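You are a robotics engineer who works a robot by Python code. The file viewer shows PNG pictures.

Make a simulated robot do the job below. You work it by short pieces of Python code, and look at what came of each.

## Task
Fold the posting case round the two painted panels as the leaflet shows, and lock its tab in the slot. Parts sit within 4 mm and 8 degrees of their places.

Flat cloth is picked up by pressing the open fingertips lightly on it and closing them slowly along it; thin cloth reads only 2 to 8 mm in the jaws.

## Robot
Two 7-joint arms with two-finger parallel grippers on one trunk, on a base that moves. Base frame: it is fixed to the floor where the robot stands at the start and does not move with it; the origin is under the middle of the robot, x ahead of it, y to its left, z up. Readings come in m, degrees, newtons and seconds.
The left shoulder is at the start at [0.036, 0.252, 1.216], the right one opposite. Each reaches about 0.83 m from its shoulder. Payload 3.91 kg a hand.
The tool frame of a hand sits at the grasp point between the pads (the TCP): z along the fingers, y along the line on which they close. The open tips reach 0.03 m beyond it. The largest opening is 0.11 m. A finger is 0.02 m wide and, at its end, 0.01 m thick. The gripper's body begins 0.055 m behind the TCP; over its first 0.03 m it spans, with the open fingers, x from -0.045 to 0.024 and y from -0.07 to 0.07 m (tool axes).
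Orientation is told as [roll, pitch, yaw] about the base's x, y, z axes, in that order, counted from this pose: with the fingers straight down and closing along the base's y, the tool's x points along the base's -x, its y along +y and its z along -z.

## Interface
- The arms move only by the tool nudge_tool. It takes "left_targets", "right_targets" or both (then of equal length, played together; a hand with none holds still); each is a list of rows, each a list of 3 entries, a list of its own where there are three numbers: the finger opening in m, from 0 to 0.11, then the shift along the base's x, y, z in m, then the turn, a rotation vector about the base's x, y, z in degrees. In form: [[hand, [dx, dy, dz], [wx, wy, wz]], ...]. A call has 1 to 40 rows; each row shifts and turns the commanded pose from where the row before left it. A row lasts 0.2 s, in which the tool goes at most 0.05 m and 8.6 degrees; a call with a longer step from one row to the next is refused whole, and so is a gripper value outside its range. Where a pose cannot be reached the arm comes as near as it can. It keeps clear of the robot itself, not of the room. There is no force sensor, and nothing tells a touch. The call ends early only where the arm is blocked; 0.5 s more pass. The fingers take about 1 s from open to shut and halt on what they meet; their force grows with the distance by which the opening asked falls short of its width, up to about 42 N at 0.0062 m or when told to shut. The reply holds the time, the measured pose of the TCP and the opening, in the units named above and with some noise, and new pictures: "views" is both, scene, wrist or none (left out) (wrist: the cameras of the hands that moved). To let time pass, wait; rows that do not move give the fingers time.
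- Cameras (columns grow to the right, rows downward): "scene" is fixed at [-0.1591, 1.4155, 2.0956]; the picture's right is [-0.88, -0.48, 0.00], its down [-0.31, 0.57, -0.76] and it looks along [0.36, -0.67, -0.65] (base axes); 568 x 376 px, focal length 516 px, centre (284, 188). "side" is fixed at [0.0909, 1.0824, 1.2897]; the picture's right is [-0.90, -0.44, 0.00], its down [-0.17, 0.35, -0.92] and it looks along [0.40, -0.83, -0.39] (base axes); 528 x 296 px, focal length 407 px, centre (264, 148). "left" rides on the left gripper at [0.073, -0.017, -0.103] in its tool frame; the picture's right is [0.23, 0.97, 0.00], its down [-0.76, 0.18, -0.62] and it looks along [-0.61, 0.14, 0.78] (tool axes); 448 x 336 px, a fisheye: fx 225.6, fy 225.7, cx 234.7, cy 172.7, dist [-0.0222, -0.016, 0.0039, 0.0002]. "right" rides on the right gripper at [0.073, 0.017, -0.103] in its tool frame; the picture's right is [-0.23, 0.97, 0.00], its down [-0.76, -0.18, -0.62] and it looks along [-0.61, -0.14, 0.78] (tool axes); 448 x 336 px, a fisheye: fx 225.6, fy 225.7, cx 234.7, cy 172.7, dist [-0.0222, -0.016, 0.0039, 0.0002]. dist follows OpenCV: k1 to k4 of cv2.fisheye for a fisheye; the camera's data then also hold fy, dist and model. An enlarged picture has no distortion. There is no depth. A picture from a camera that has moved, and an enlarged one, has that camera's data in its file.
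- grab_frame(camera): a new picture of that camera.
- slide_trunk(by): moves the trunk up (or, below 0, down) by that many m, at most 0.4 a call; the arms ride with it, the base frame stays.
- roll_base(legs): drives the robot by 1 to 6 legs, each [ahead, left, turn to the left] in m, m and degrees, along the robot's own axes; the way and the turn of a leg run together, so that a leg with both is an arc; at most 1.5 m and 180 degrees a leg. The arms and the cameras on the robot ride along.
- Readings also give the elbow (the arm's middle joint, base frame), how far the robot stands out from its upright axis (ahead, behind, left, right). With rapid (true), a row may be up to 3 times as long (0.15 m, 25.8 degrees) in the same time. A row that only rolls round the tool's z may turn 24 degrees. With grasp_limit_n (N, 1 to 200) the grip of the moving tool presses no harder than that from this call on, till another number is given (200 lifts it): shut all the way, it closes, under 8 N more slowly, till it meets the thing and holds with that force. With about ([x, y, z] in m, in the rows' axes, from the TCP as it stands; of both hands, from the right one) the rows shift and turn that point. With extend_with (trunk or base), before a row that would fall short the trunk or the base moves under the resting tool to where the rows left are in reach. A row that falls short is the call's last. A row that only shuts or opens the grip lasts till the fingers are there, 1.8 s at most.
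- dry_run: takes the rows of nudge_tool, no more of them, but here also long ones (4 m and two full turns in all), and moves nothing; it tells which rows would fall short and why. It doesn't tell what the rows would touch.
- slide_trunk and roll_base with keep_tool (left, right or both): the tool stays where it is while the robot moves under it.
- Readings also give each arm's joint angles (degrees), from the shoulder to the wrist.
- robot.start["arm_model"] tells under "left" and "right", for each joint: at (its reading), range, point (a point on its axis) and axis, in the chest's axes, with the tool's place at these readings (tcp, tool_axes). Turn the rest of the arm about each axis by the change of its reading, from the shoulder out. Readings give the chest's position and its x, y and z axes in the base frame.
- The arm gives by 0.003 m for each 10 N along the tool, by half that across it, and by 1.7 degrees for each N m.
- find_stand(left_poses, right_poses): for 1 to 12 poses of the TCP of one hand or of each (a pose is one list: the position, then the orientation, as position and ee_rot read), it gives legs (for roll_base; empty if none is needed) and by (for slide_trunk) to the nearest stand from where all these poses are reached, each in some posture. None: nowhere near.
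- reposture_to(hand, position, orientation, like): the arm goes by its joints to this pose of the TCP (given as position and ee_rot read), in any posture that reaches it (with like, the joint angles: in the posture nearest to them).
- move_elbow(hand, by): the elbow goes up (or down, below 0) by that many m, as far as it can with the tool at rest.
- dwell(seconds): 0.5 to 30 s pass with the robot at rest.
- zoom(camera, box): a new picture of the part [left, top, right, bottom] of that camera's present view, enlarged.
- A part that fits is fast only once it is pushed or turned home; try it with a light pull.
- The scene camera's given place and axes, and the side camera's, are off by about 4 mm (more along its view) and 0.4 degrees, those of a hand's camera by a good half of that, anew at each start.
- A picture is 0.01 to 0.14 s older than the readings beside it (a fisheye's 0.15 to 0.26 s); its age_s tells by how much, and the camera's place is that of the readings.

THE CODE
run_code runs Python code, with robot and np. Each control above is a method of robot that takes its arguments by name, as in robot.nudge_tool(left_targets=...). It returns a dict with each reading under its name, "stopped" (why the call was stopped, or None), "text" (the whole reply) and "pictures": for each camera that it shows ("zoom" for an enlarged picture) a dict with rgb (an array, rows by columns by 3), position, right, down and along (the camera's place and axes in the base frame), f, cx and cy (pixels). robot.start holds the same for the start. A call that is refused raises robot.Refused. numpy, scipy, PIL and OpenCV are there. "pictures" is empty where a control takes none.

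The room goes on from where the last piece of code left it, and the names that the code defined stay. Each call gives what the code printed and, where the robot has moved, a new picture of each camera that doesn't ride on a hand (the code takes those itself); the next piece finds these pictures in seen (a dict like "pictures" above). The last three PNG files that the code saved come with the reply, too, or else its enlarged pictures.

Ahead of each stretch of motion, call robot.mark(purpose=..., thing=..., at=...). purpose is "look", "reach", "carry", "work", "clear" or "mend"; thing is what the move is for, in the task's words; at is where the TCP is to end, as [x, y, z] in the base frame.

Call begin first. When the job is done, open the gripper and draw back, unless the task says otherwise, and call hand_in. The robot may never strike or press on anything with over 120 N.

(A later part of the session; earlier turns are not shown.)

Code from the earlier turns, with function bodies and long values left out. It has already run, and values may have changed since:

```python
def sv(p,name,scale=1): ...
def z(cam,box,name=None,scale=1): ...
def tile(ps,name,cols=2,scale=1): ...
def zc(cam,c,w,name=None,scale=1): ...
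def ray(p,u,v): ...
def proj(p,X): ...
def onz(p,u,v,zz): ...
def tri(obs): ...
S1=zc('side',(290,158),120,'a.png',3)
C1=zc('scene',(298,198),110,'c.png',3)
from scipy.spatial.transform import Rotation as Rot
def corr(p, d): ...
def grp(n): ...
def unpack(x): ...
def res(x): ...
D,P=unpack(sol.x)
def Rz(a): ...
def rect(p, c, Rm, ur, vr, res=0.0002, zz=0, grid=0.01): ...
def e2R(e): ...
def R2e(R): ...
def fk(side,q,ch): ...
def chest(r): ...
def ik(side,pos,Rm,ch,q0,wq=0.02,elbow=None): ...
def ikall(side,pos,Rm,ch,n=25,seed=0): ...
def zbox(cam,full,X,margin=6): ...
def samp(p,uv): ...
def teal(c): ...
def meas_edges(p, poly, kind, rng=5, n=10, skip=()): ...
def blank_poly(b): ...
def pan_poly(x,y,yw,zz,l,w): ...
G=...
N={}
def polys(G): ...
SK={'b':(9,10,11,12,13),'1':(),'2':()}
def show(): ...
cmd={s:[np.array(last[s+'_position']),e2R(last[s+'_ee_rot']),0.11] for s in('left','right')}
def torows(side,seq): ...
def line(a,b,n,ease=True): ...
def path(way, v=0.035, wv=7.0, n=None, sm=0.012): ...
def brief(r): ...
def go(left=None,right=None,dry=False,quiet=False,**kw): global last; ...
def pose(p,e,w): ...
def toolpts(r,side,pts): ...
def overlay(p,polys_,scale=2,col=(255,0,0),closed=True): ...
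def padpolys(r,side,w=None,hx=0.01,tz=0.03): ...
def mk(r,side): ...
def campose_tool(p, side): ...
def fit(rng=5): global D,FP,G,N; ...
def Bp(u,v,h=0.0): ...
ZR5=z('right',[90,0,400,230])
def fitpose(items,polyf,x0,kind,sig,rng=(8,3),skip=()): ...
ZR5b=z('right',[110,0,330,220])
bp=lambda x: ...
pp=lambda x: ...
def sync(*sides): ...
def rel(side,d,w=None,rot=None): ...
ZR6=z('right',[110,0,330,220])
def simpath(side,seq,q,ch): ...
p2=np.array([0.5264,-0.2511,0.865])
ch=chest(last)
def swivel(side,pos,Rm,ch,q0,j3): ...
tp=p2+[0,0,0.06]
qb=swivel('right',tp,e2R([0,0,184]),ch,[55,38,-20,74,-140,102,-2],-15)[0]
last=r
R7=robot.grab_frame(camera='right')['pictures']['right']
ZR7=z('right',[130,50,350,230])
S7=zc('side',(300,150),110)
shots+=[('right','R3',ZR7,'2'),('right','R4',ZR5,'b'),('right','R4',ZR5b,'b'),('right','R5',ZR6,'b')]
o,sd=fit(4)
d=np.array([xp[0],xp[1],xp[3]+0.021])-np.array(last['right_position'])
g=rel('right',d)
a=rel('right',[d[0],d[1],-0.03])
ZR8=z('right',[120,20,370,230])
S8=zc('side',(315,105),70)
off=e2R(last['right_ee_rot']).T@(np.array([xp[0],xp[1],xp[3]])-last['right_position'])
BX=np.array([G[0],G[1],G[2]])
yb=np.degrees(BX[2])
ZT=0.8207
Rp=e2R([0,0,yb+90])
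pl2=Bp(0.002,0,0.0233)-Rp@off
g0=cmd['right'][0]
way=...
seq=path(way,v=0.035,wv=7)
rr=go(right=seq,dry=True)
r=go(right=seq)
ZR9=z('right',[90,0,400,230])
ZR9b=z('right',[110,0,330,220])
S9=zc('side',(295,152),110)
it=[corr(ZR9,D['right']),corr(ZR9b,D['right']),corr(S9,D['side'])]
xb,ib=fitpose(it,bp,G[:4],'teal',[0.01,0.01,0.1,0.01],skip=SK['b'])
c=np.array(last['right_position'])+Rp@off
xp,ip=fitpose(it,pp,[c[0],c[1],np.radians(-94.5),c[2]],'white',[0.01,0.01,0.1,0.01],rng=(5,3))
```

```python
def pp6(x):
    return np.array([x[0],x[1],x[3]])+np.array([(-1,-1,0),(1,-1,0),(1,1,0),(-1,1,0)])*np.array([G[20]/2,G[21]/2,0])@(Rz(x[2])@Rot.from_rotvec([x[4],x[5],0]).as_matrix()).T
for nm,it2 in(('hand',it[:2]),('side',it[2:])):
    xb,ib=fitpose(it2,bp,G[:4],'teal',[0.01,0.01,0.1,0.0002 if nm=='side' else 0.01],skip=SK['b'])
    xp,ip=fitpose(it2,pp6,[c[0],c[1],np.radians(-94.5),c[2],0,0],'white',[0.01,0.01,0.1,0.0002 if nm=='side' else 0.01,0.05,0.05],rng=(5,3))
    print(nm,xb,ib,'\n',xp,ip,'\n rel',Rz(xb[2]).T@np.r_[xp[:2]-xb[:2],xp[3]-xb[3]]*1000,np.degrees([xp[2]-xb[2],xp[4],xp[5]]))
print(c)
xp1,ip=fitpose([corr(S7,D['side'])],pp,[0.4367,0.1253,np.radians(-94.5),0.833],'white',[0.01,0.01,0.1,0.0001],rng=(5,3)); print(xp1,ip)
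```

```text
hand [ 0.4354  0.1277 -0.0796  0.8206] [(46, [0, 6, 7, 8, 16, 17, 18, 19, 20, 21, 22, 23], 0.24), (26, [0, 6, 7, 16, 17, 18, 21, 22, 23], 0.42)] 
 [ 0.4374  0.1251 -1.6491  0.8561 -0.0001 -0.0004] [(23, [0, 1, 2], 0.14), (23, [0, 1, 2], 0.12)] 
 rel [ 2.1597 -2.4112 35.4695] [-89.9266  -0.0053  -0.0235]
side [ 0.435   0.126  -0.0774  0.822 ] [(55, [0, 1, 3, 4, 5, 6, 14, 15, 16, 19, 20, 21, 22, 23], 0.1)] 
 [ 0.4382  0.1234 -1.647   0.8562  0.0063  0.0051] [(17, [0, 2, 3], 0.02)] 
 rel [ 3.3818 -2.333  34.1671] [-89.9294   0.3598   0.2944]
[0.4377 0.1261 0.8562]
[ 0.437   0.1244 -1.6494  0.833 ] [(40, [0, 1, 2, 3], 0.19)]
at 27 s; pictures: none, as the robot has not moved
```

```python
d=Rz(BX[2])@np.array([-0.0005,0.002,-0.0124])
r=go(right=line(cmd['right'],rel('right',d),4))
ZR10=z('right',[110,0,330,220]); S10=zc('side',(300,155),70)
tile([ZR10,S10],'a.png',2,1.6)
c=np.array(last['right_position'])+Rp@off
for nm,it2 in(('hand',[corr(ZR10,D['right'])]),('side',[corr(S10,D['side'])])):
    xb,ib=fitpose(it2,bp,G[:4],'teal',[0.01,0.01,0.1,0.0002],skip=SK['b'])
    xp,ip=fitpose(it2,pp,[c[0],c[1],np.radians(-94.5),0.844],'white',[0.01,0.01,0.1,0.0002 if nm=='side' else 0.01],rng=(5,3))
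    print(nm,xb,ib,'\n',xp,ip,'\n rel',Rz(xb[2]).T@np.r_[xp[:2]-xb[:2],xp[3]-xb[3]]*1000,np.degrees([xp[2]-xb[2]]))
```

```text
left [0.4083, 0.34, 1.1572] [-0.1, 0.0, 0.0] w 0.1099 err [0.3 0.4 0.6] [-0.1  0.   0. ] q [118.7, 36.3, -80.5, 111.4, 105.0, -101.5, 77.5] elb [0.3151, 0.6254, 1.2789]
right [0.4374, 0.1292, 0.8653] [-0.1, 0.1, 85.8] w 0.1045 err [-0.3  0.2  0.7] [-0.1 -0.1  0.2] q [66.3, 19.7, -65.3, 97.4, -127.5, 101.2, 159.7] elb [0.2895, -0.1392, 1.0164]
t 27.9 stopped None chest [0.0181, 0.2008, 1.2215] [0.506, 0.28, 0.492, 0.41]
["right joints allow a turn about the tool's z of: [30.0, -340.0]"]
hand [ 0.4342  0.1265 -0.0757  0.8217] [(16, [0, 6, 16, 17, 18, 21, 22], 0.28)] 
 [ 0.4376  0.1266 -1.6473  0.8455] [(20, [0, 1, 2], 0.19)] 
 rel [ 3.4375  0.3744 23.8526] [-90.0426]
side [ 0.435   0.126  -0.0777  0.822 ] [(18, [5, 16, 18, 19, 21, 22, 23], 0.12)] 
 [ 0.436   0.1242 -1.6493  0.844 ] [(17, [0, 1, 2, 3], 0.25)] 
 rel [ 1.1483 -1.7088 22.0317] [-90.0446]
at 28 s; pictures: scene, side, a.png
```

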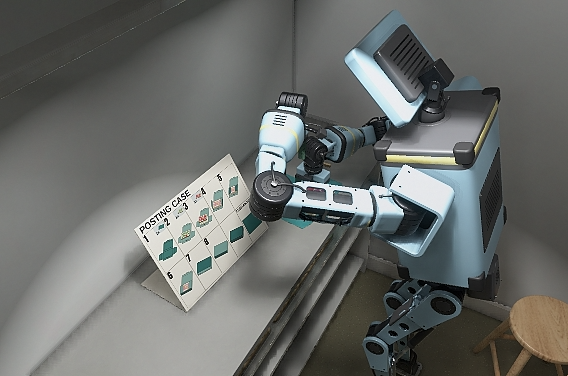

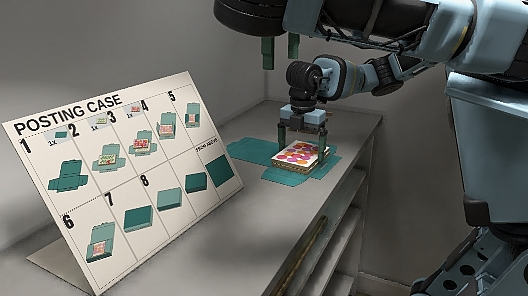

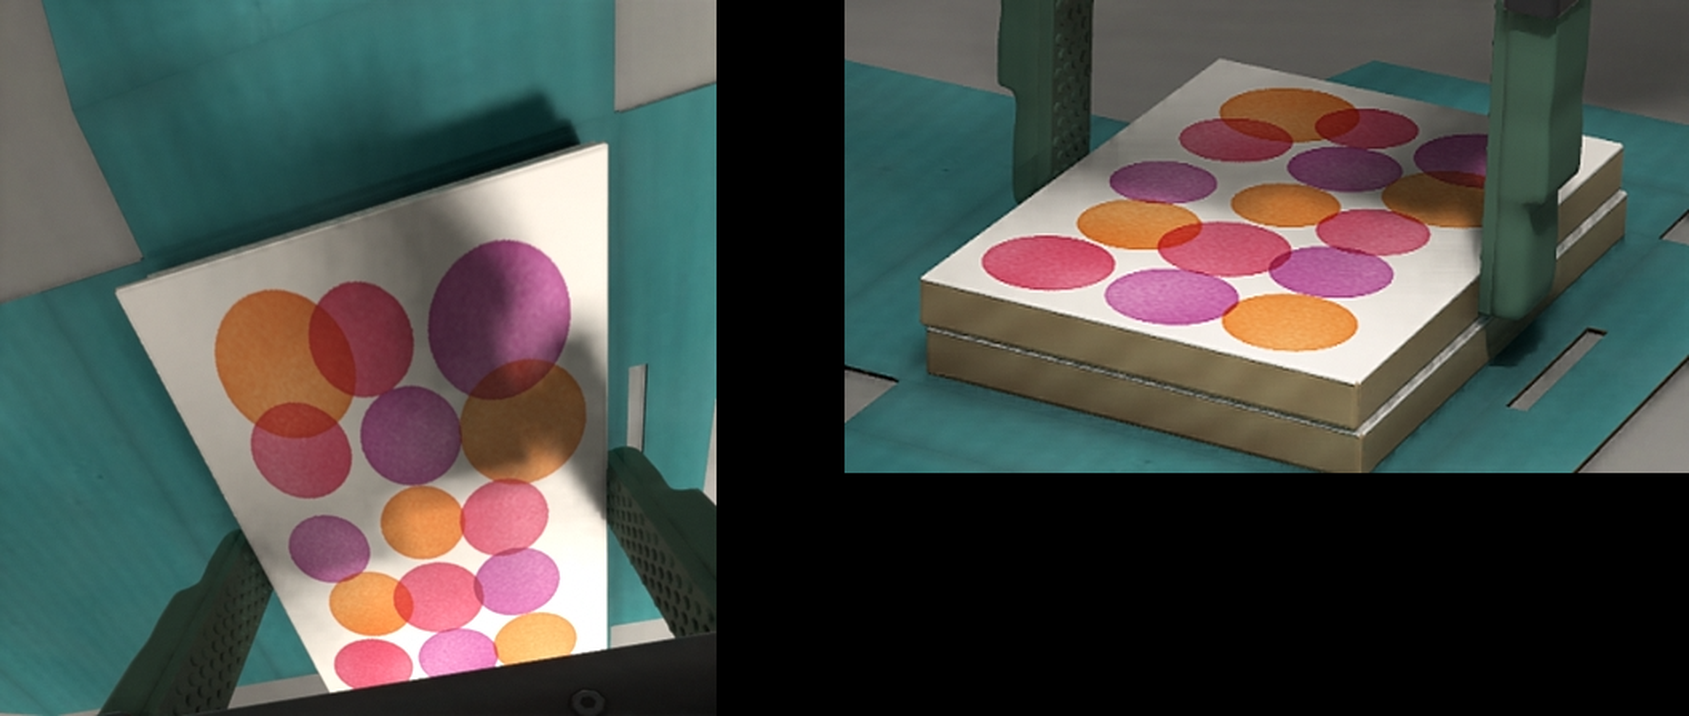

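```python
VC=0.129   # where the fingers' inner edge meets the flap
RL=e2R([0,0,yb-90]); RR=e2R([0,0,yb+90])
cmd['right'][0]=cmd['right'][0]+[0.0002,0.0004,0.0003]; cmd['left'][0]=cmd['left'][0]+[0.0003,0.0005,0.0005]
robot.mark(purpose='clear',thing='painted panel with the dots',at=list(cmd['right'][0]+[0,0,0.02]))
a=rel('right',[0,0,-0.0007]); o=(a[0],a[1],0.11)
r=go(right=[a,o],quiet=True)
tl=Bp(0,VC+0.01,0.03+0.012); tr=Bp(0,-VC-0.01,0.03+0.012)
robot.mark(purpose='reach',thing='side flaps of the posting case',at=list(tr-[0,0,0.012]))
sl=path([cmd['left'],pose([0.425,0.30,1.02],[0,0,-45],0.11),(tl+[0,0.005,0.05],RL,0.11),(tl,RL,0.11)],v=0.035,wv=7)
sr=path([cmd['right'],rel('right',[0,0,0.02]),(Bp(0,-0.05,0.075),RR,0.11),(tr+[0,0.015,0.025],RR,0.11),(tr,RR,0.11)],n=len(sl)-6)
rr=go(left=sl,right=sr,dry=True); assert 'every row' in rr['text']
r=go(left=sl,right=sr)
def both(name='a.png',box=[100,0,350,230]):
    global PL_,PR_
    PL_=z('left',box); PR_=z('right',box)
    return PL_,PR_
both(); S11=zc('side',(295,155),110)
tile([PL_,PR_],'a.png',2,1.6); sv(S11,'b.png',2.5)
```

```text
dry 19 every row is in reach
left [0.4444, 0.2634, 0.862] [-0.1, 0.3, -94.5] w 0.1099 err [-1.4 -1.2 -0.7] [ 0.3  0.1 -0.1] q [92.7, 21.1, -99.5, 94.6, 75.0, -77.0, -18.0] elb [0.3457, 0.5456, 1.1281]
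right [0.4239, -0.0119, 0.8623] [-0.2, 0.1, 85.8] w 0.1099 err [-0.4  0.7 -0.4] [-0.1 -0.2  0.2] q [60.8, 41.7, -59.6, 109.1, -122.5, 96.5, 150.5] elb [0.2279, -0.2537, 1.0344]
t 32.9 stopped None chest [0.0183, 0.2008, 1.2213] [0.515, 0.28, 0.41, 0.531]
["left joints allow a turn about the tool's z of: [150.0, -220.0]", "right joints allow a turn about the tool's z of: [40.0, -330.0]"]
at 33 s; pictures: scene, side, a.png, b.png
```

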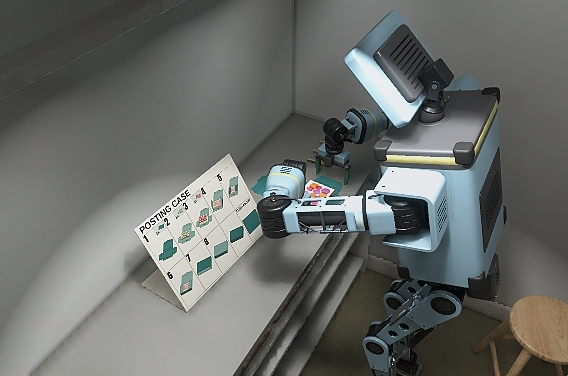

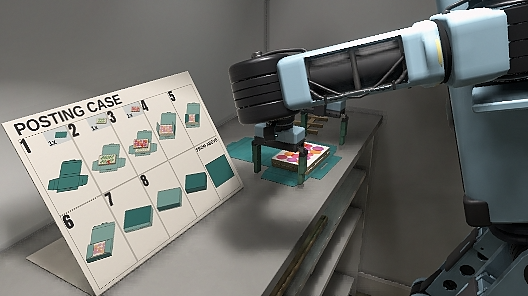

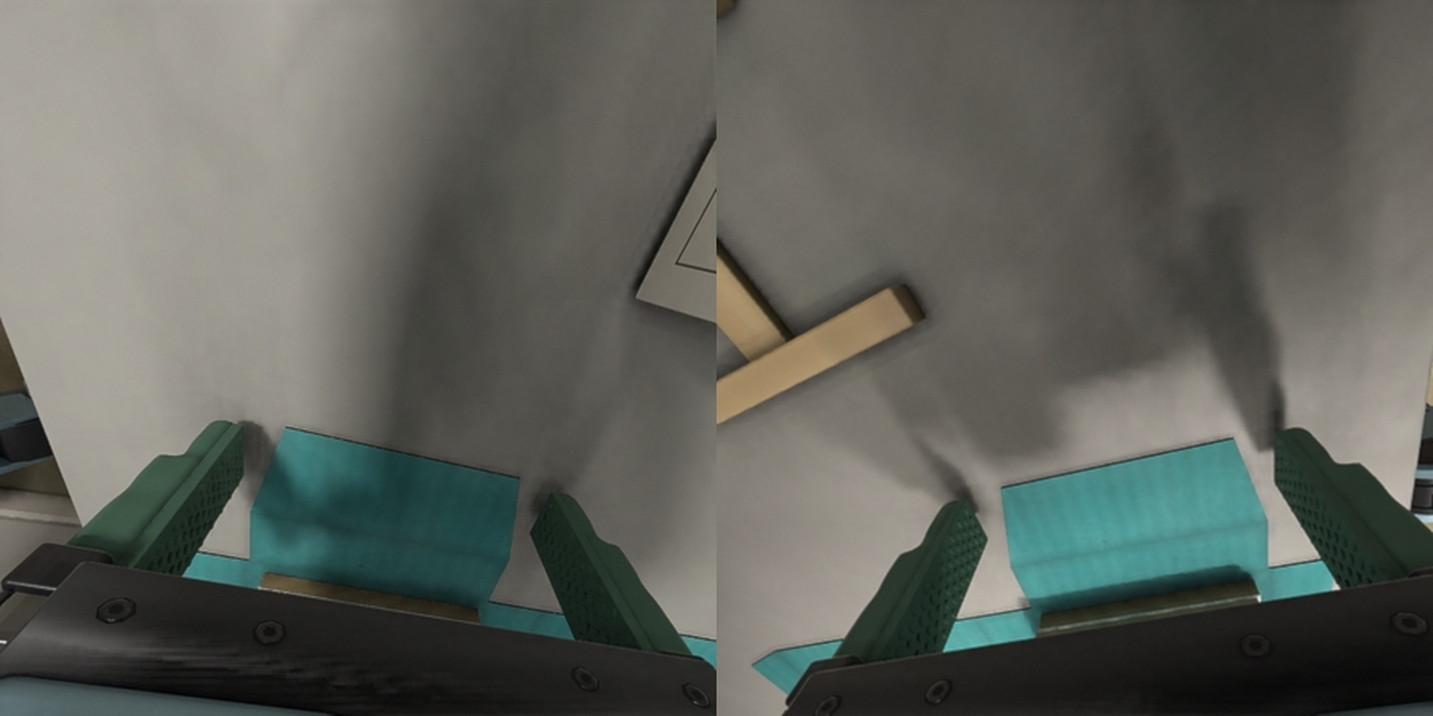

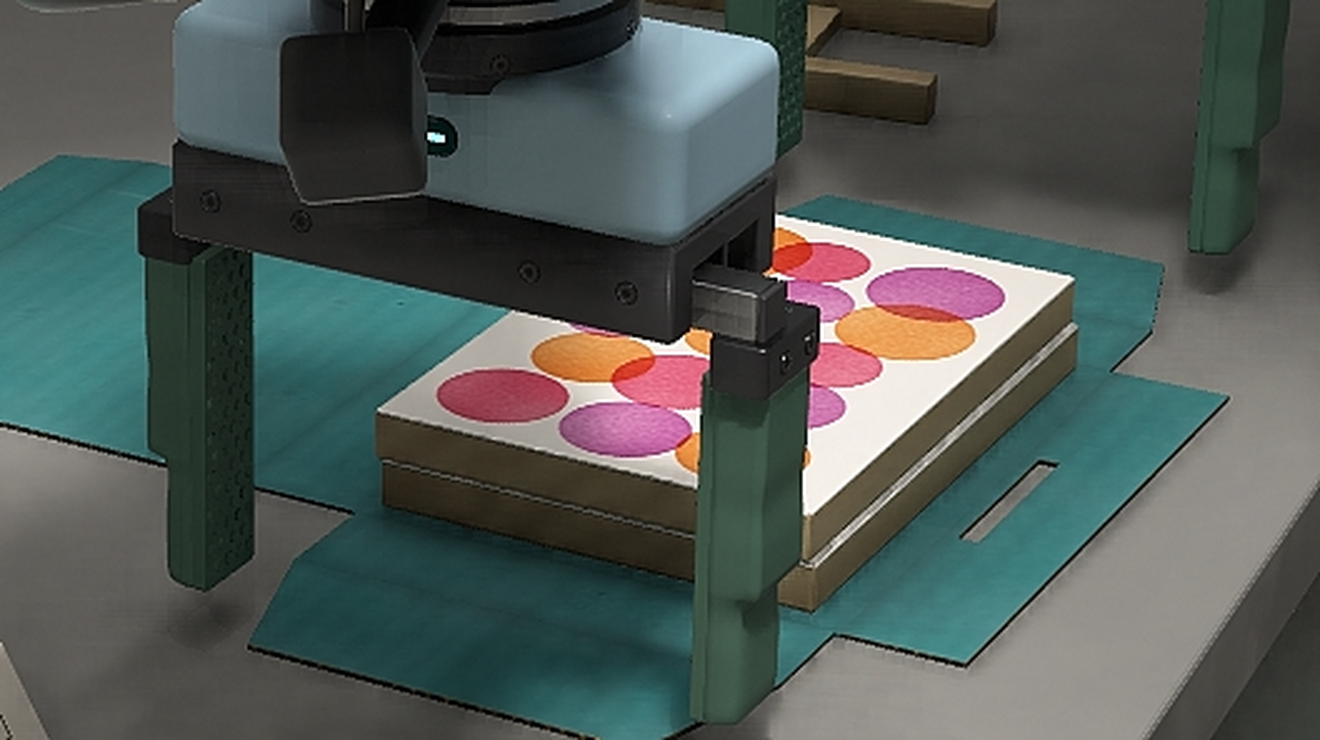

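```python
shots+=[('right','R6',PR_,'b'),('left','L2',PL_,'b'),('right','R7',ZR9,'b'),('right','R7',ZR9b,'b')]
o,sd=fit(4); print(o[-4:]); show()
for k in ('L2','R6','R7'): print(k,N[k][:3]*1000,np.degrees(N[k][3:]))
BX=np.array([G[0],G[1],G[2]]); yb=np.degrees(BX[2])
def inB(X,bx=None):
    bx=BX if bx is None else bx
    return (np.atleast_2d(X)-[bx[0],bx[1],ZT])@Rz(bx[2])*1000
for side,p,key in(('left',PL_,'L2'),('right',PR_,'R6')):
    xb,ib=fitpose([corr(p,D[side])],bp,G[:4],'teal',[0.01,0.01,0.1,0.01],skip=SK['b'])
    w=last[side+'_width']/2
    tips=toolpts(last,side,[(-0.01,-w,0.03),(-0.01,w,0.03),(0.01,-w,0.03),(0.01,w,0.03)])
    print(side,xb,ib); print((tips-[xb[0],xb[1],xb[3]])@Rz(xb[2])*1000)
    print('by readings',inB(tips).mean(0),'cmd',inB(cmd[side][0]))
Sa=zc('side',(262,168),30); Sb=zc('side',(303,180),30); Sc_=zc('side',(342,140),30)
tile([overlay(corr(s,D['side']),padpolys(last,'left')+padpolys(last,'right'),1.6) for s in(Sa,Sb,Sc_)],'a.png',2)
```

```text
finger [0.0099 0.0013 0.0301] [-0.   0.9  0.1 -0.4  0.4 -0.1  1.4 -0.1  0.1  0.6  0.6  0.4 -0.7 -0.7 -0.5  0.5 -0.6 -0.  -0.1  0.2 -0.9  0.6 -0.1  0.8]
[('right', 'R6', 'b', 38, 0.08), ('left', 'L2', 'b', 29, 0.09), ('right', 'R7', 'b', 42, 0.13), ('right', 'R7', 'b', 23, 0.18)]
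blank [0.4351 0.1262] -4.474148396410572 0.8220923416480097 [ 77.7123  57.5171 105.4802 145.3135  45.6226  87.1327 207.4975 230.627   69.8217]
p1 [ 0.5158 -0.1166] 4.03671284741969 p2 [ 0.5253 -0.2514] 3.997752432019049 [0.844  0.1477 0.1049]
left [ 0.1468  0.9003 -1.6715] [-0.0443  0.0326  0.061 ]
right [-1.3775  0.2091 -1.6944] [ 0.3296 -0.0707  0.1195]
side [ 2.094  -0.3175 -0.5289] [-0.0712  0.2041  0.0991]
scene [-1.6469  4.3843 -1.1098] [-0.1535 -0.3918 -0.0657]
L2 [-1.5337 -0.2659  0.4153] [ 0.0097 -0.077   0.007 ]
R6 [-0.3776 -0.6377  1.    ] [ 0.0499 -0.0027  0.0694]
R7 [-0.5669  0.2837 -1.6082] [ 0.1312  0.0957 -0.0179]
left [ 0.4371  0.1266 -0.0766  0.8228] [(31, [0, 1, 2, 3, 4, 5, 6], 0.04)]
[[-58.2185 127.25     9.2909]
 [ 51.6811 127.0324   9.0991]
 [-58.1787 147.2497   9.3956]
 [ 51.7209 147.0321   9.2038]]
by readings [ -1.526  137.6434  11.3005] cmd [[ -0.2075 138.7415  42.    ]]
right [ 0.4345  0.1262 -0.0757  0.8236] [(38, [14, 15, 16, 17, 18, 19, 20, 21, 22], 0.06)]
[[  54.9172 -128.4029    8.8272]
 [ -54.9818 -128.6701    8.4436]
 [  54.9658 -148.4028    8.8621]
 [ -54.9332 -148.6701    8.4785]]
by readings [  -0.3303 -138.6258   11.6002] cmd [[   0.0037 -139.2584   42.    ]]
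at 33 s; pictures: a.png
```

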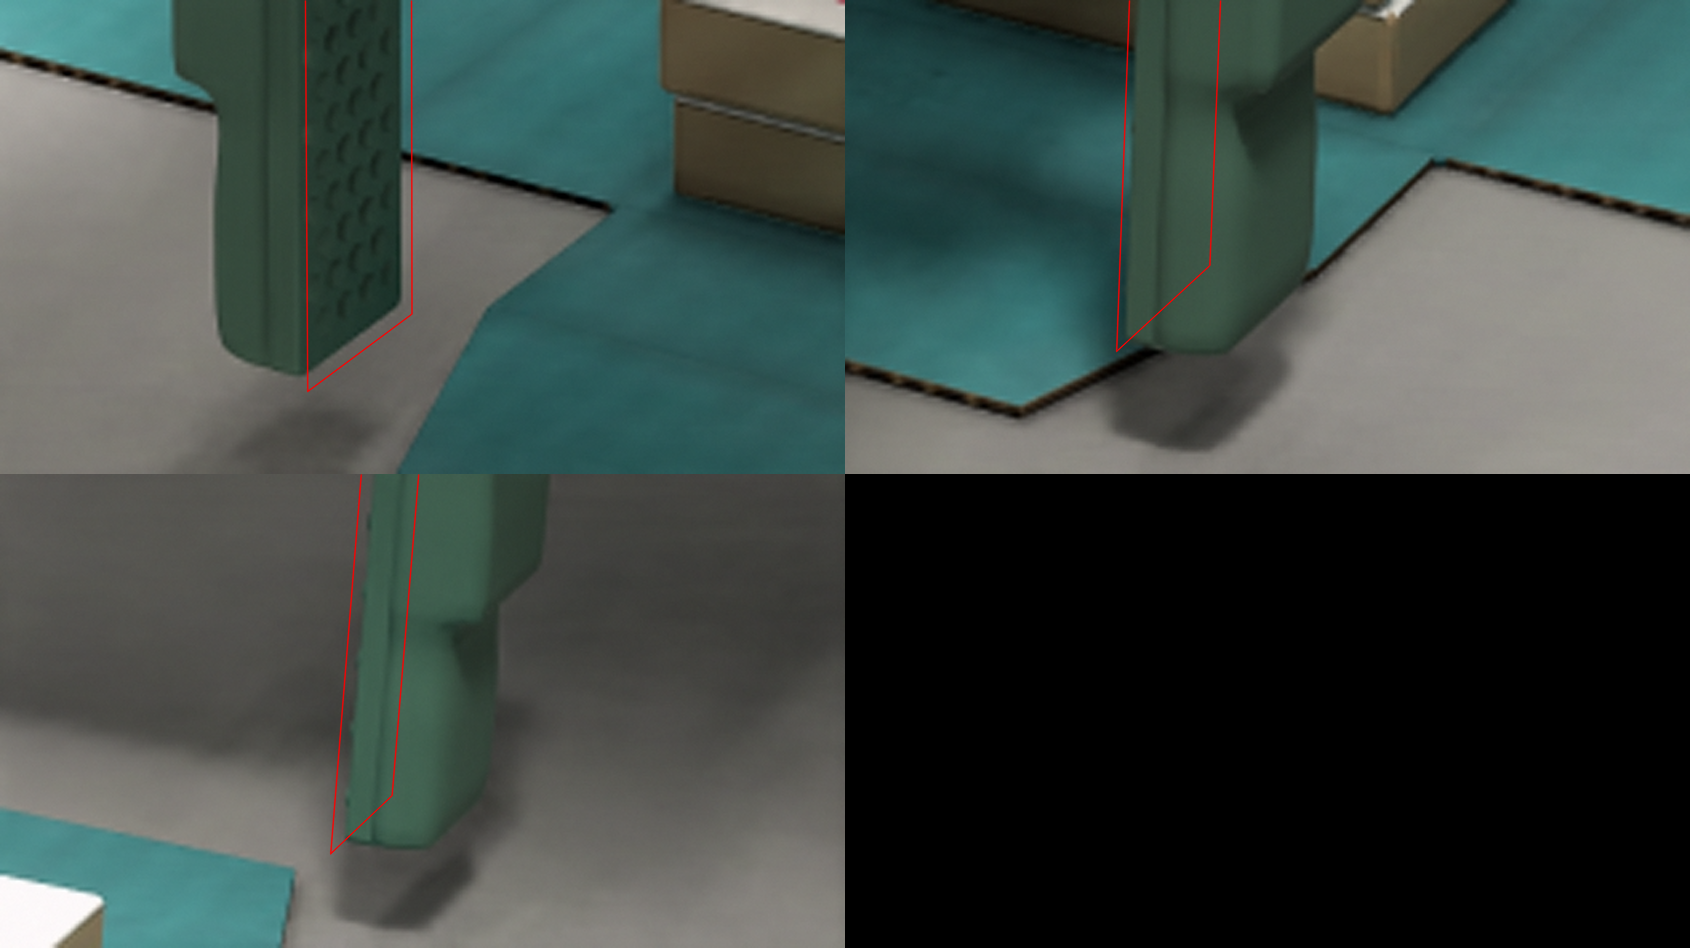

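```python
dl=Rz(BX[2])@np.array([0.0021,0.0015,-0.0122]); dr=Rz(BX[2])@np.array([0.0002,-0.0004,-0.0120])
gl=rel('left',dl,rot=[-0.15,0,0]); gr=rel('right',dr,rot=[0,0.1,-0.1])
al=rel('left',dl*[1,1,0.6],rot=[-0.15,0,0]); ar=rel('right',dr*[1,1,0.6],rot=[0,0.1,-0.1])
r=go(left=[al]+line(al,gl,3),right=[ar]+line(ar,gr,3))
r=go(left=[(gl[0],gl[1],0.0)],right=[(gr[0],gr[1],0.0)],grasp_limit_n=8)
both(box=[120,60,340,230])
Sa=zc('side',(262,172),30); Sb=zc('side',(300,182),30); Sc_=zc('side',(340,145),30)
tile([PL_,PR_],'a.png',2,1.6)
tile([overlay(corr(s,D['side']),[],1.6) for s in(Sa,Sb,Sc_)],'b.png',2)
```

```text
left [0.4479, 0.2654, 0.8498] [0.1, 0.0, -94.4] w 0.1099 err [-0.1 -0.5 -0.7] [ 0.1 -0.1  0. ] q [91.5, 21.0, -99.8, 93.1, 74.0, -75.7, -19.1] elb [0.3457, 0.5441, 1.1208]
right [0.4243, -0.012, 0.8506] [-0.1, 0.1, 85.8] w 0.1099 err [-0.2  1.  -0.1] [-0.1 -0.2  0.3] q [60.0, 41.4, -60.1, 107.8, -123.6, 95.1, 149.8] elb [0.2265, -0.2536, 1.0286]
t 33.8 stopped None chest [0.0182, 0.2009, 1.2213] [0.518, 0.28, 0.411, 0.53]
["left joints allow a turn about the tool's z of: [150.0, -220.0]", "right joints allow a turn about the tool's z of: [40.0, -330.0]"]
left [0.4491, 0.268, 0.8503] [0.0, 0.1, -94.4] w 0.0984 err [ 1.1  2.1 -0.2] [ 0.2 -0.   0. ] q [91.5, 21.1, -99.7, 92.8, 74.1, -75.8, -19.4] elb [0.3457, 0.5441, 1.1208]
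right [0.4236, -0.0155, 0.8502] [0.0, 0.6, 85.4] w 0.0979 err [-0.9 -2.5 -0.5] [-0.6 -0.1 -0.1] q [60.0, 41.4, -60.2, 107.6, -123.7, 95.5, 149.9] elb [0.2265, -0.2536, 1.0286]
t 35.6 stopped None chest [0.018, 0.201, 1.2213] [0.514, 0.28, 0.411, 0.53]
["left joints allow a turn about the tool's z of: [150.0, -220.0]", "right joints allow a turn about the tool's z of: [40.0, -330.0]"]
at 36 s; pictures: scene, side, a.png, b.png
```

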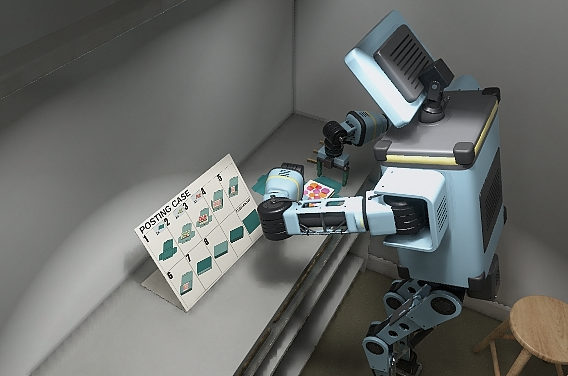

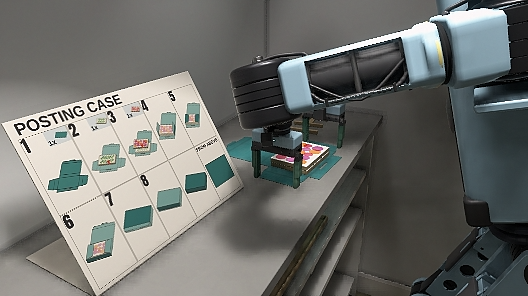

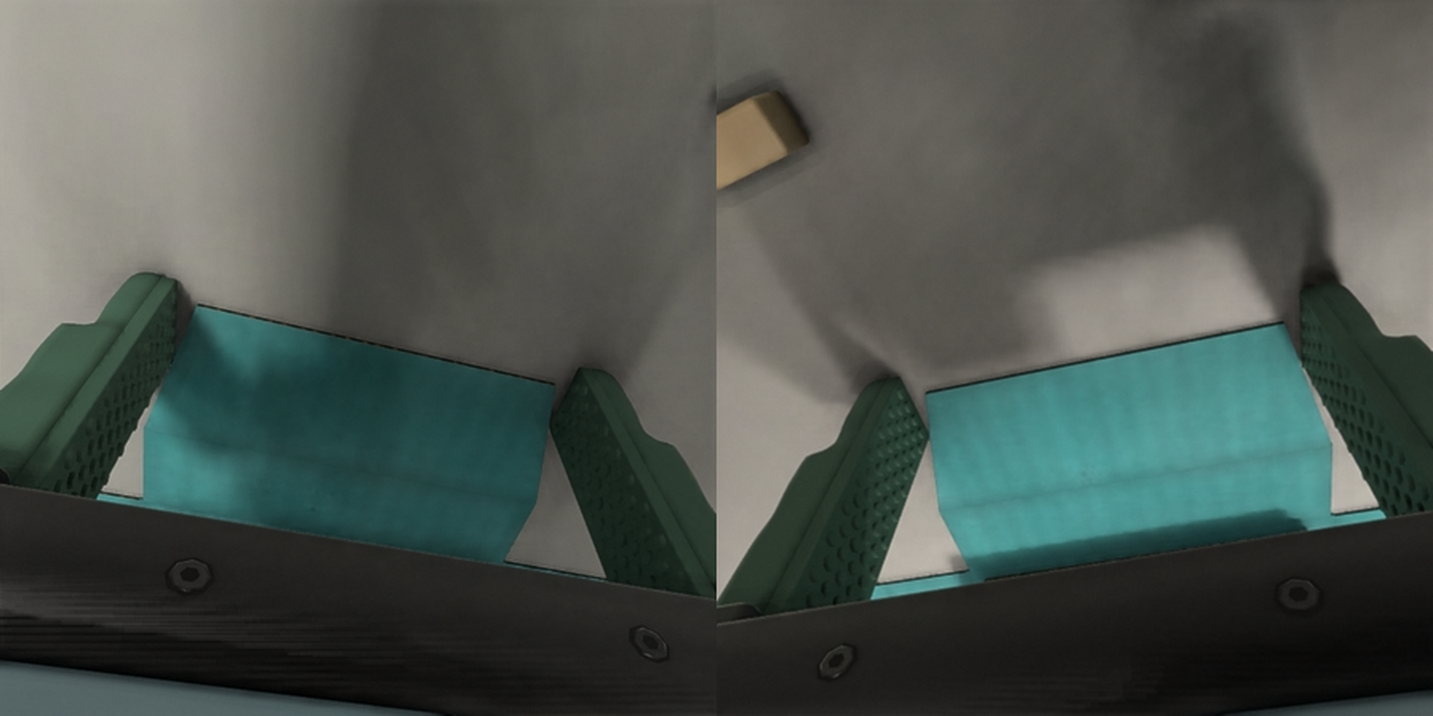

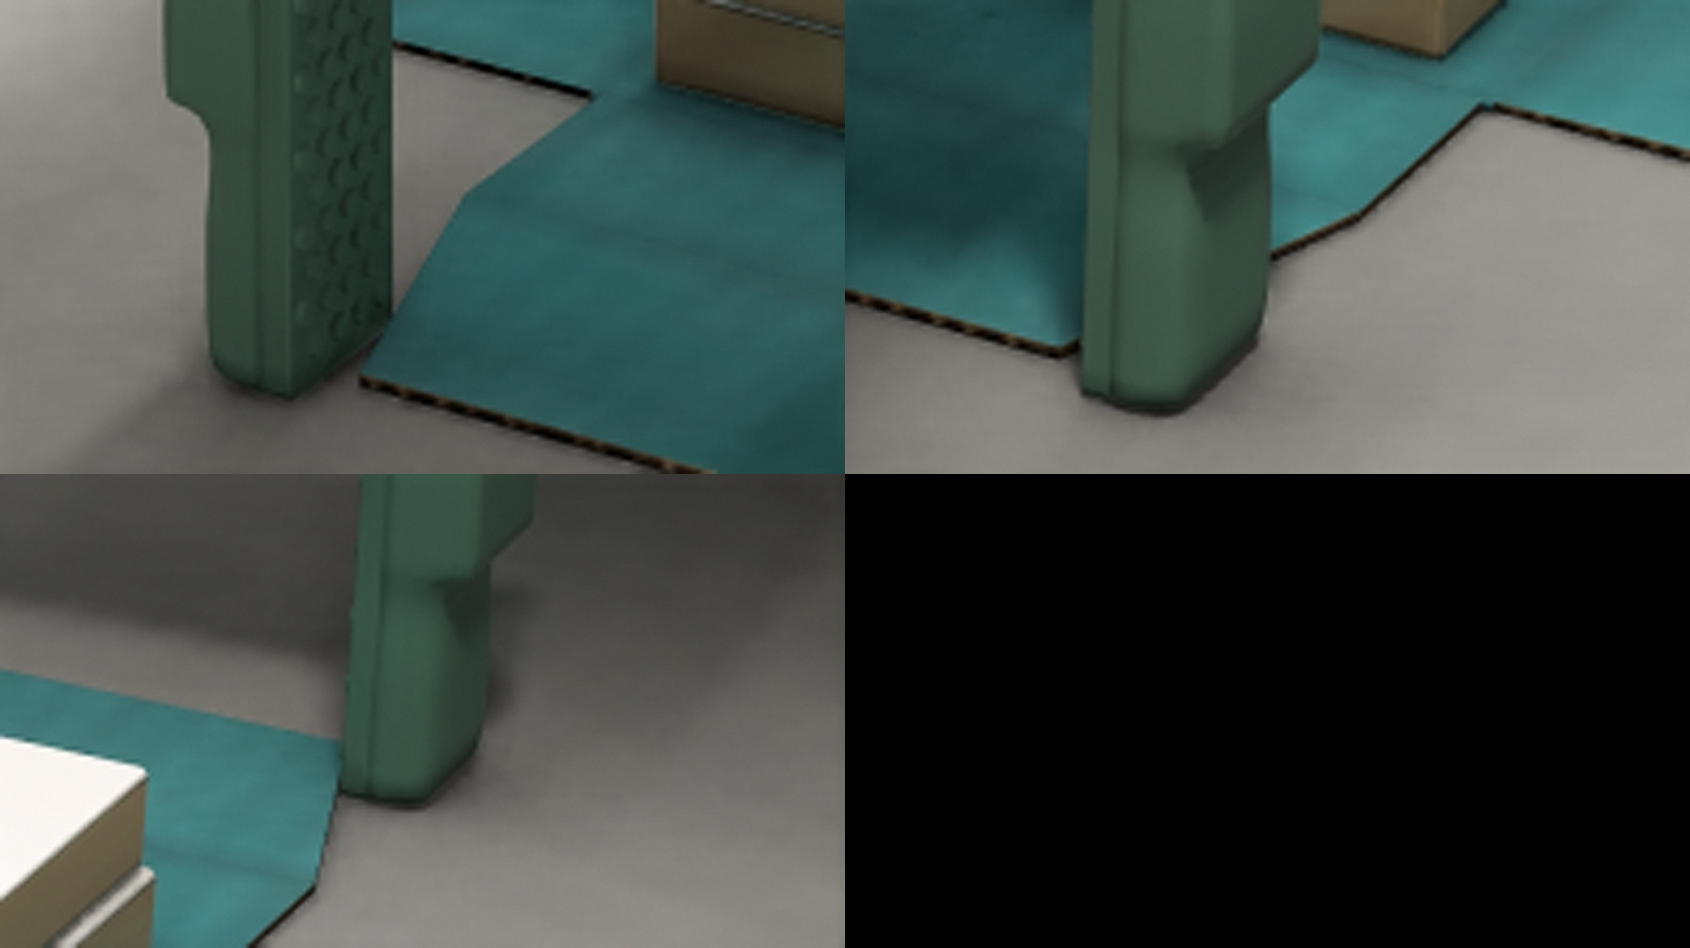

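```python
c0={s:[cmd[s][0].copy(),cmd[s][1].copy()] for s in cmd}
L1_,L2_=0.0277,0.0258
def flap_pose(side,al,be,tilt=0,w=0.0):
    s=1 if side=='left' else -1
    a,b=np.radians(al),np.radians(al+be)
    dv=L1_*np.cos(a)+L2_*np.cos(b)-(L1_+L2_); dh=L1_*np.sin(a)+L2_*np.sin(b)
    p0,R=c0[side]; corner=p0+R@[-0.01,0,0.03]+Rz(BX[2])@[0,s*dv,dh]+[0,0,0.0005]
    R2=Rot.from_rotvec(Rz(BX[2])[:,0]*np.radians(-s*tilt)).as_matrix()@R
    return (corner-R2@[-0.01,0,0.03],R2,w)
robot.mark(purpose='work',thing='side walls of the posting case',at=list(flap_pose('right',92,10)[0]))
ab=[(3,0),(8,1),(15,3),(23,5),(30,6)]
r=go(left=[flap_pose('left',*x) for x in ab],right=[flap_pose('right',*x) for x in ab])
both(box=[120,60,340,230]); Sa=zc('side',(300,160),100)
tile([PL_,PR_],'a.png',2,1.6); sv(Sa,'b.png',2.5)
```

```text
left [0.4486, 0.2555, 0.879] [-0.1, -0.3, -94.4] w 0.084 err [ 1.3 -1.8 -1. ] [-0.1  0.1  0. ] q [93.6, 20.6, -97.7, 94.6, 76.3, -78.5, -18.2] elb [0.3499, 0.5438, 1.1357]
right [0.4242, -0.0054, 0.88] [0.2, 0.0, 85.6] w 0.084 err [-0.9 -1.  -0.2] [0.  0.1 0.1] q [62.3, 40.6, -58.7, 109.9, -121.1, 99.2, 151.7] elb [0.2399, -0.2485, 1.0354]
t 37.2 stopped None chest [0.0183, 0.2009, 1.2213] [0.506, 0.28, 0.406, 0.526]
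["left joints allow a turn about the tool's z of: [150.0, -210.0]", "right joints allow a turn about the tool's z of: [30.0, -330.0]"]
at 38 s; pictures: scene, side, a.png, b.png
```

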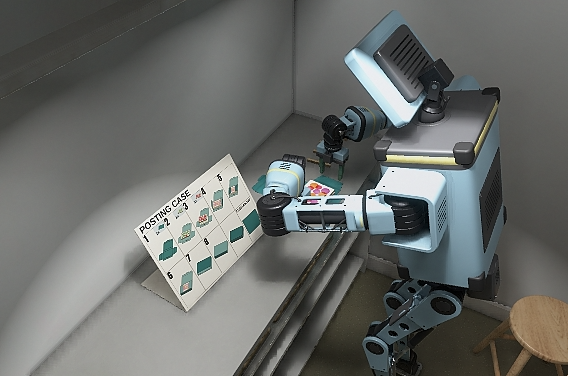

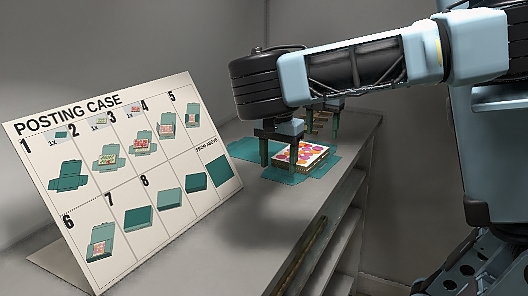

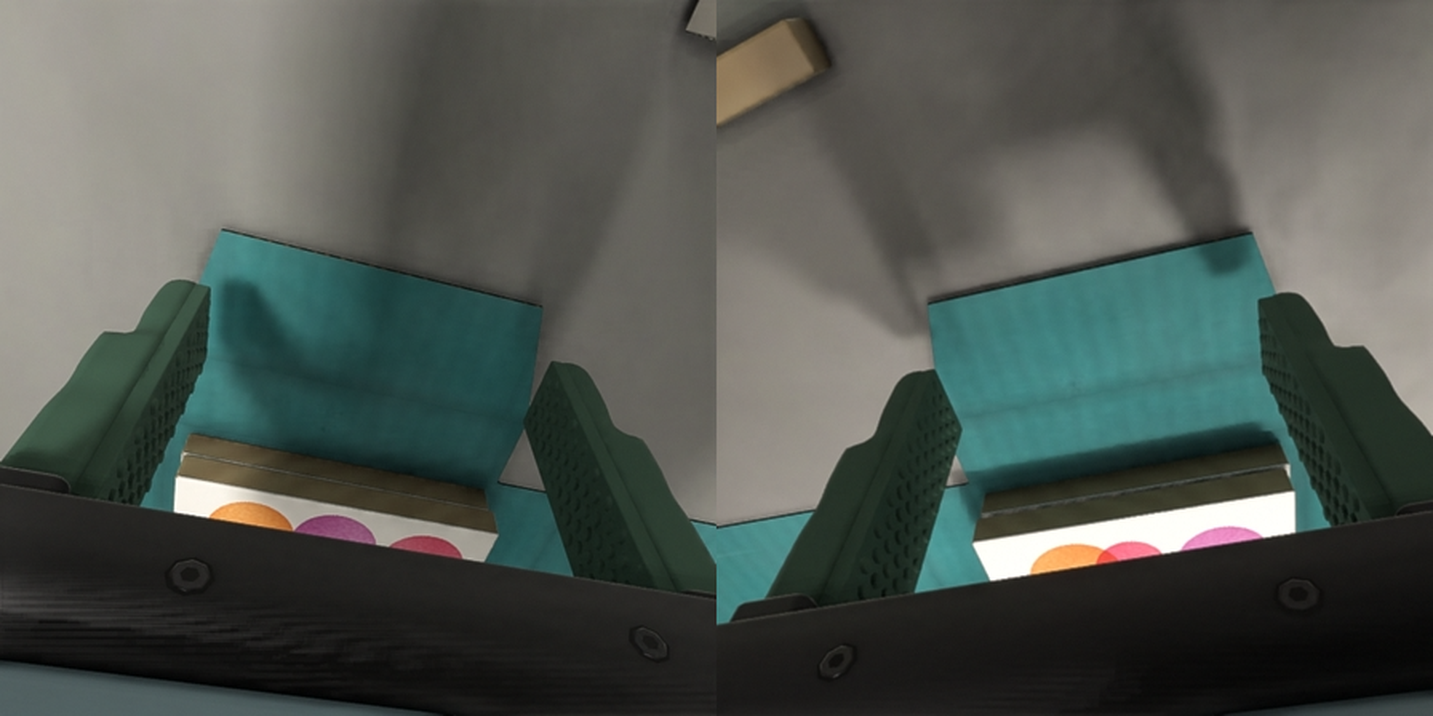

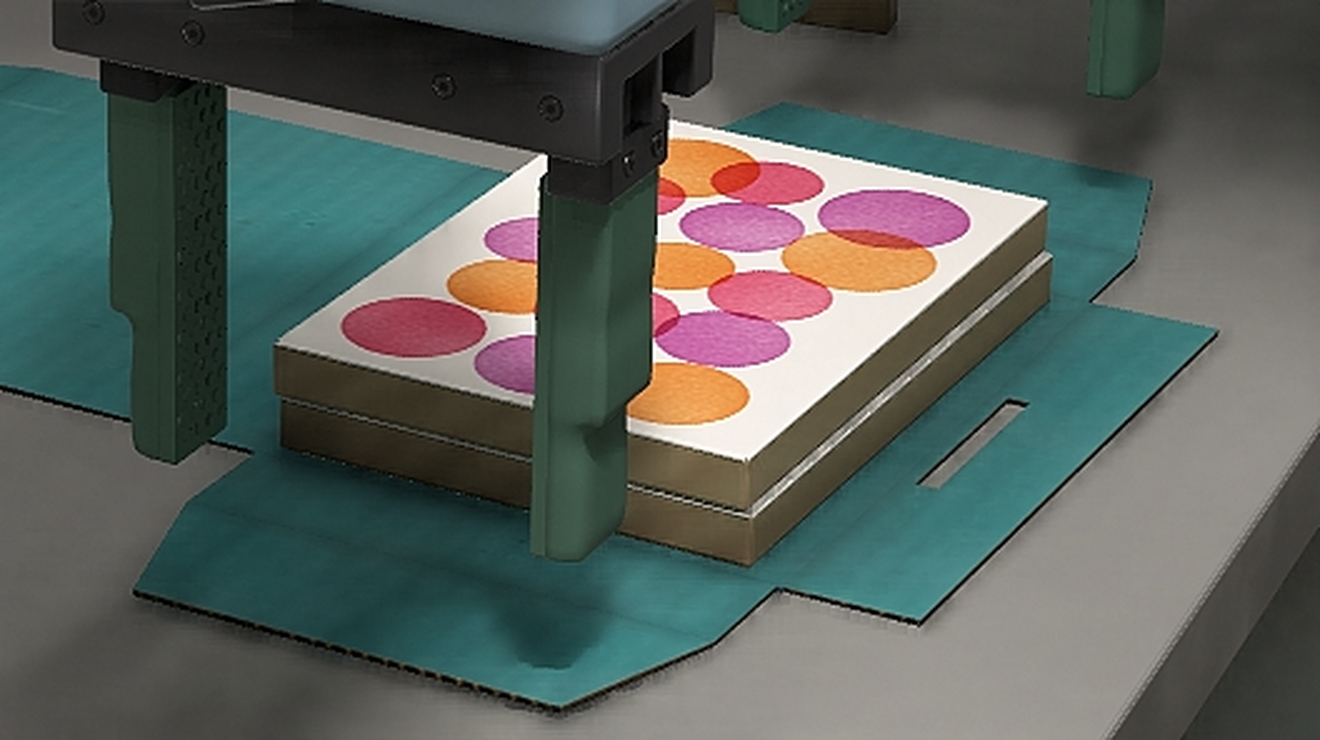

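```python
TH=0.0015
DM=dict(hu=0.0587,hv=0.0777,su=0.0575,wall=0.0277,flap=0.0399,tu=0.0456,fw=0.0285,bw=0.0295,lid=0.1193,lip=0.023,pv=0.0697,tab=0.010)
def case(bx,A,off=0.5):
    # A: dict of angles in deg. off: +0.5 inner face, -0.5 outer face
    T=lambda pts: np.array([bx[0],bx[1],0.8221-TH/2])+np.array(pts)@Rz(bx[2]).T
    out={}; o=off*TH; hu,hv,su=DM['hu'],DM['hv'],DM['su']
    out['base']=T([(-hu,-hv,o),(hu,-hv,o),(hu,hv,o),(-hu,hv,o)])
    def chain(s0,angs,lens):
        s=np.array([s0,0.]); a=0; res=[]
        for an,l in zip(angs,lens):
            a+=np.radians(an); d=np.array([np.cos(a),np.sin(a)]); n=np.array([-d[1],d[0]])
            res.append((s+o*n,d)); s=s+l*d
        return res
    for nm,sg in(('L',1),('R',-1)):
        (p1,d1),(p2_,d2)=chain(hv,[A.get('a'+nm,0),A.get('b'+nm,0)],[DM['wall'],DM['flap']])
        f=lambda p,d,t,u:(u,sg*(p+t*d)[0],(p+t*d)[1])
        out['w'+nm]=T([f(p1,d1,0,-su),f(p1,d1,DM['wall'],-su),f(p1,d1,DM['wall'],su),f(p1,d1,0,su)])
        out['f'+nm]=T([f(p2_,d2,0,-su),f(p2_,d2,DM['flap'],-DM['tu']),f(p2_,d2,DM['flap'],DM['tu']),f(p2_,d2,0,su)])
    (p1,d1),=chain(hu,[A.get('fw',0)],[DM['fw']]); f=lambda t,v:(-(p1+t*d1)[0],v,(p1+t*d1)[1])
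    out['fw']=T([f(0,-hv),f(DM['fw'],-hv),f(DM['fw'],hv),f(0,hv)]); out['slot']=T([f(0.0035,-0.0233),f(0.0083,-0.0233),f(0.0083,0.0233),f(0.0035,0.0233)])
    cs=chain(hu,[A.get(k,0) for k in('bw','lid','lip','tab')],[DM[k] for k in('bw','lid','lip','tab')])
    f=lambda i,t,v:((cs[i][0]+t*cs[i][1])[0],v,(cs[i][0]+t*cs[i][1])[1])
    for i,k,v2 in((0,'bw',hv),(1,'lid',hv),(2,'lip',DM['pv'])): out[k]=T([f(i,0,-hv),f(i,DM[k],-v2),f(i,DM[k],v2),f(i,0,hv)])
    out['tab']=T([f(3,0,-0.0217),f(3,0.005,-0.0217),f(3,0.01,-0.017),f(3,0.01,0.017),f(3,0.005,0.0217),f(3,0,0.0217)])
    return out
Sac=corr(Sa,D['side'])
for nm,uv in(('LfB',(133,591)),('LfF',(561,706)),('LwF',(717,640)),('bFL',(777,589)),('fwL',(921,621)),('fwR',(1218,329)),('RfF',(1152,178)),('RfB',(782,102)),('RwF',(1140,255))):
    o,d=ray(Sac,uv[0]/2.5,uv[1]/2.5)
    v={'LfB':145.2,'LfF':145.2,'LwF':105.4,'bFL':77.7,'fwL':77.7,'fwR':-77.7,'RfF':-145.2,'RfB':-145.2,'RwF':-105.4}[nm]
    n=Rz(BX[2])[:,1]; t=(v/1000-(o-Bp(0,0))@n)/(d@n); print(nm,inB(o+t*d))
Sb=zc('side',(280,180),40); Sc_=zc('side',(330,148),40)
tile([overlay(corr(s,D['side']),[case(BX,{})[k] for k in('fL','fR','wL','wR')],2) for s in(Sb,Sc_)],'a.png',1)
```

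```text
LfB [[ 47.4882 145.2      4.1361]]
LfF [[-43.2061 145.2      4.0619]]
LwF [[-55.8586 105.4      2.93  ]]
bFL [[-55.5802  77.7      1.3082]]
fwL [[-85.2186  77.7      2.1836]]
fwR [[-86.682  -77.7      2.2869]]
RfF [[ -46.095  -145.2       3.9535]]
RfB [[  44.7847 -145.2       3.9695]]
RwF [[ -58.5941 -105.4       2.7777]]
at 41 s; pictures: a.png
```

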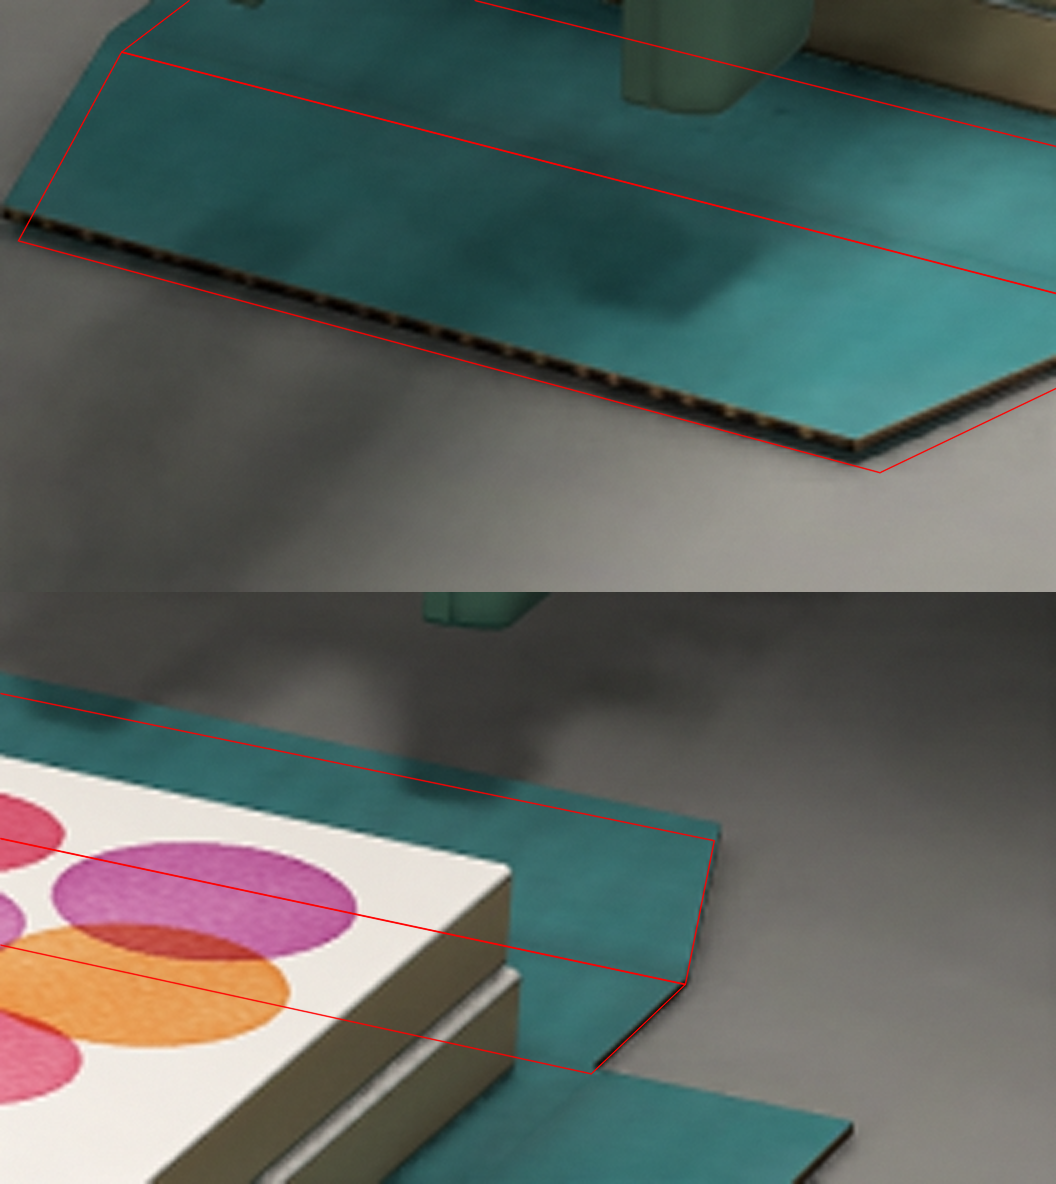

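```python
Sa=zc('side',(290,160),120); Ca=zc('scene',(298,198),110); Sb=zc('side',(322,170),40); Sd=zc('side',(245,152),50)
tile([overlay(corr(Sb,D['side']),[],2),overlay(corr(Sd,D['side']),[],2)],'a.png',1)
def outline(bx,A):
    c=case(bx,A); 
    return np.array([c['fw'][2],c['fw'][3]*0.5+c['wL'][0]*0.5,c['wL'][1],c['fL'][1],c['fL'][2],c['wL'][2],c['wL'][3],c['bw'][2],c['lid'][2],c['lip'][2],c['lip'][1],c['lid'][1],c['bw'][1],c['wR'][3],c['wR'][2],c['fR'][2],c['fR'][1],c['wR'][1],c['fw'][0]*0.5+c['wR'][0]*0.5,c['fw'][1]])
f=lambda x: outline(x[:3],dict(aL=x[3]*57.3,aR=x[4]*57.3,fw=x[5]*57.3,bw=x[6]*57.3))
x,inf=fitpose([corr(Sa,D['side']),corr(Ca,D['scene'])],f,[*BX,0.03,0.03,0,0],'teal',[0.01,0.01,0.1,0.2,0.2,0.2,0.2],skip=(9,))
print(x[:2],np.degrees(x[2:]),inf)
x0_,inf=fitpose([corr(S1,D['side']),corr(C1,D['scene'])],f,[*BX,0.0,0.0,0,0],'teal',[0.01,0.01,0.1,0.2,0.2,0.2,0.2],skip=(9,))
print('start',x0_[:2],np.degrees(x0_[2:]),inf)
x1_,inf=fitpose([corr(S11,D['side'])],f,[*BX,0.0,0.0,0,0],'teal',[0.001,0.001,0.1,0.2,0.2,0.2,0.2],skip=(9,))
print('33s',x1_[:2],np.degrees(x1_[2:]),inf)
both(box=[100,40,360,230]); tile([PL_,PR_],'b.png',2,1.6)
```

```text
[0.4365 0.1239] [-5.1526  1.427   1.2094  0.7441  0.0222] [(70, [0, 1, 2, 3, 4, 5, 6, 7, 10, 11, 14, 15, 16, 17, 18, 19], 0.09), (29, [7, 8, 11, 12, 13, 14, 15, 16, 17, 19], 0.16)]
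start [0.4352 0.1263] [-4.4843  0.1122  0.027   0.0591 -0.003 ] [(93, [0, 1, 2, 3, 4, 5, 6, 7, 10, 11, 12, 13, 14, 15, 16, 17, 18, 19], 0.06), (100, [0, 1, 2, 3, 4, 5, 6, 7, 8, 10, 11, 12, 13, 14, 15, 16, 17, 18, 19], 0.08)]
33s [0.4351 0.1264] [-4.4836  0.3824  0.1114  0.6902  0.0283] [(60, [0, 1, 3, 4, 5, 6, 7, 10, 14, 15, 16, 17, 18, 19], 0.07)]
at 42 s; pictures: a.png, b.png
```

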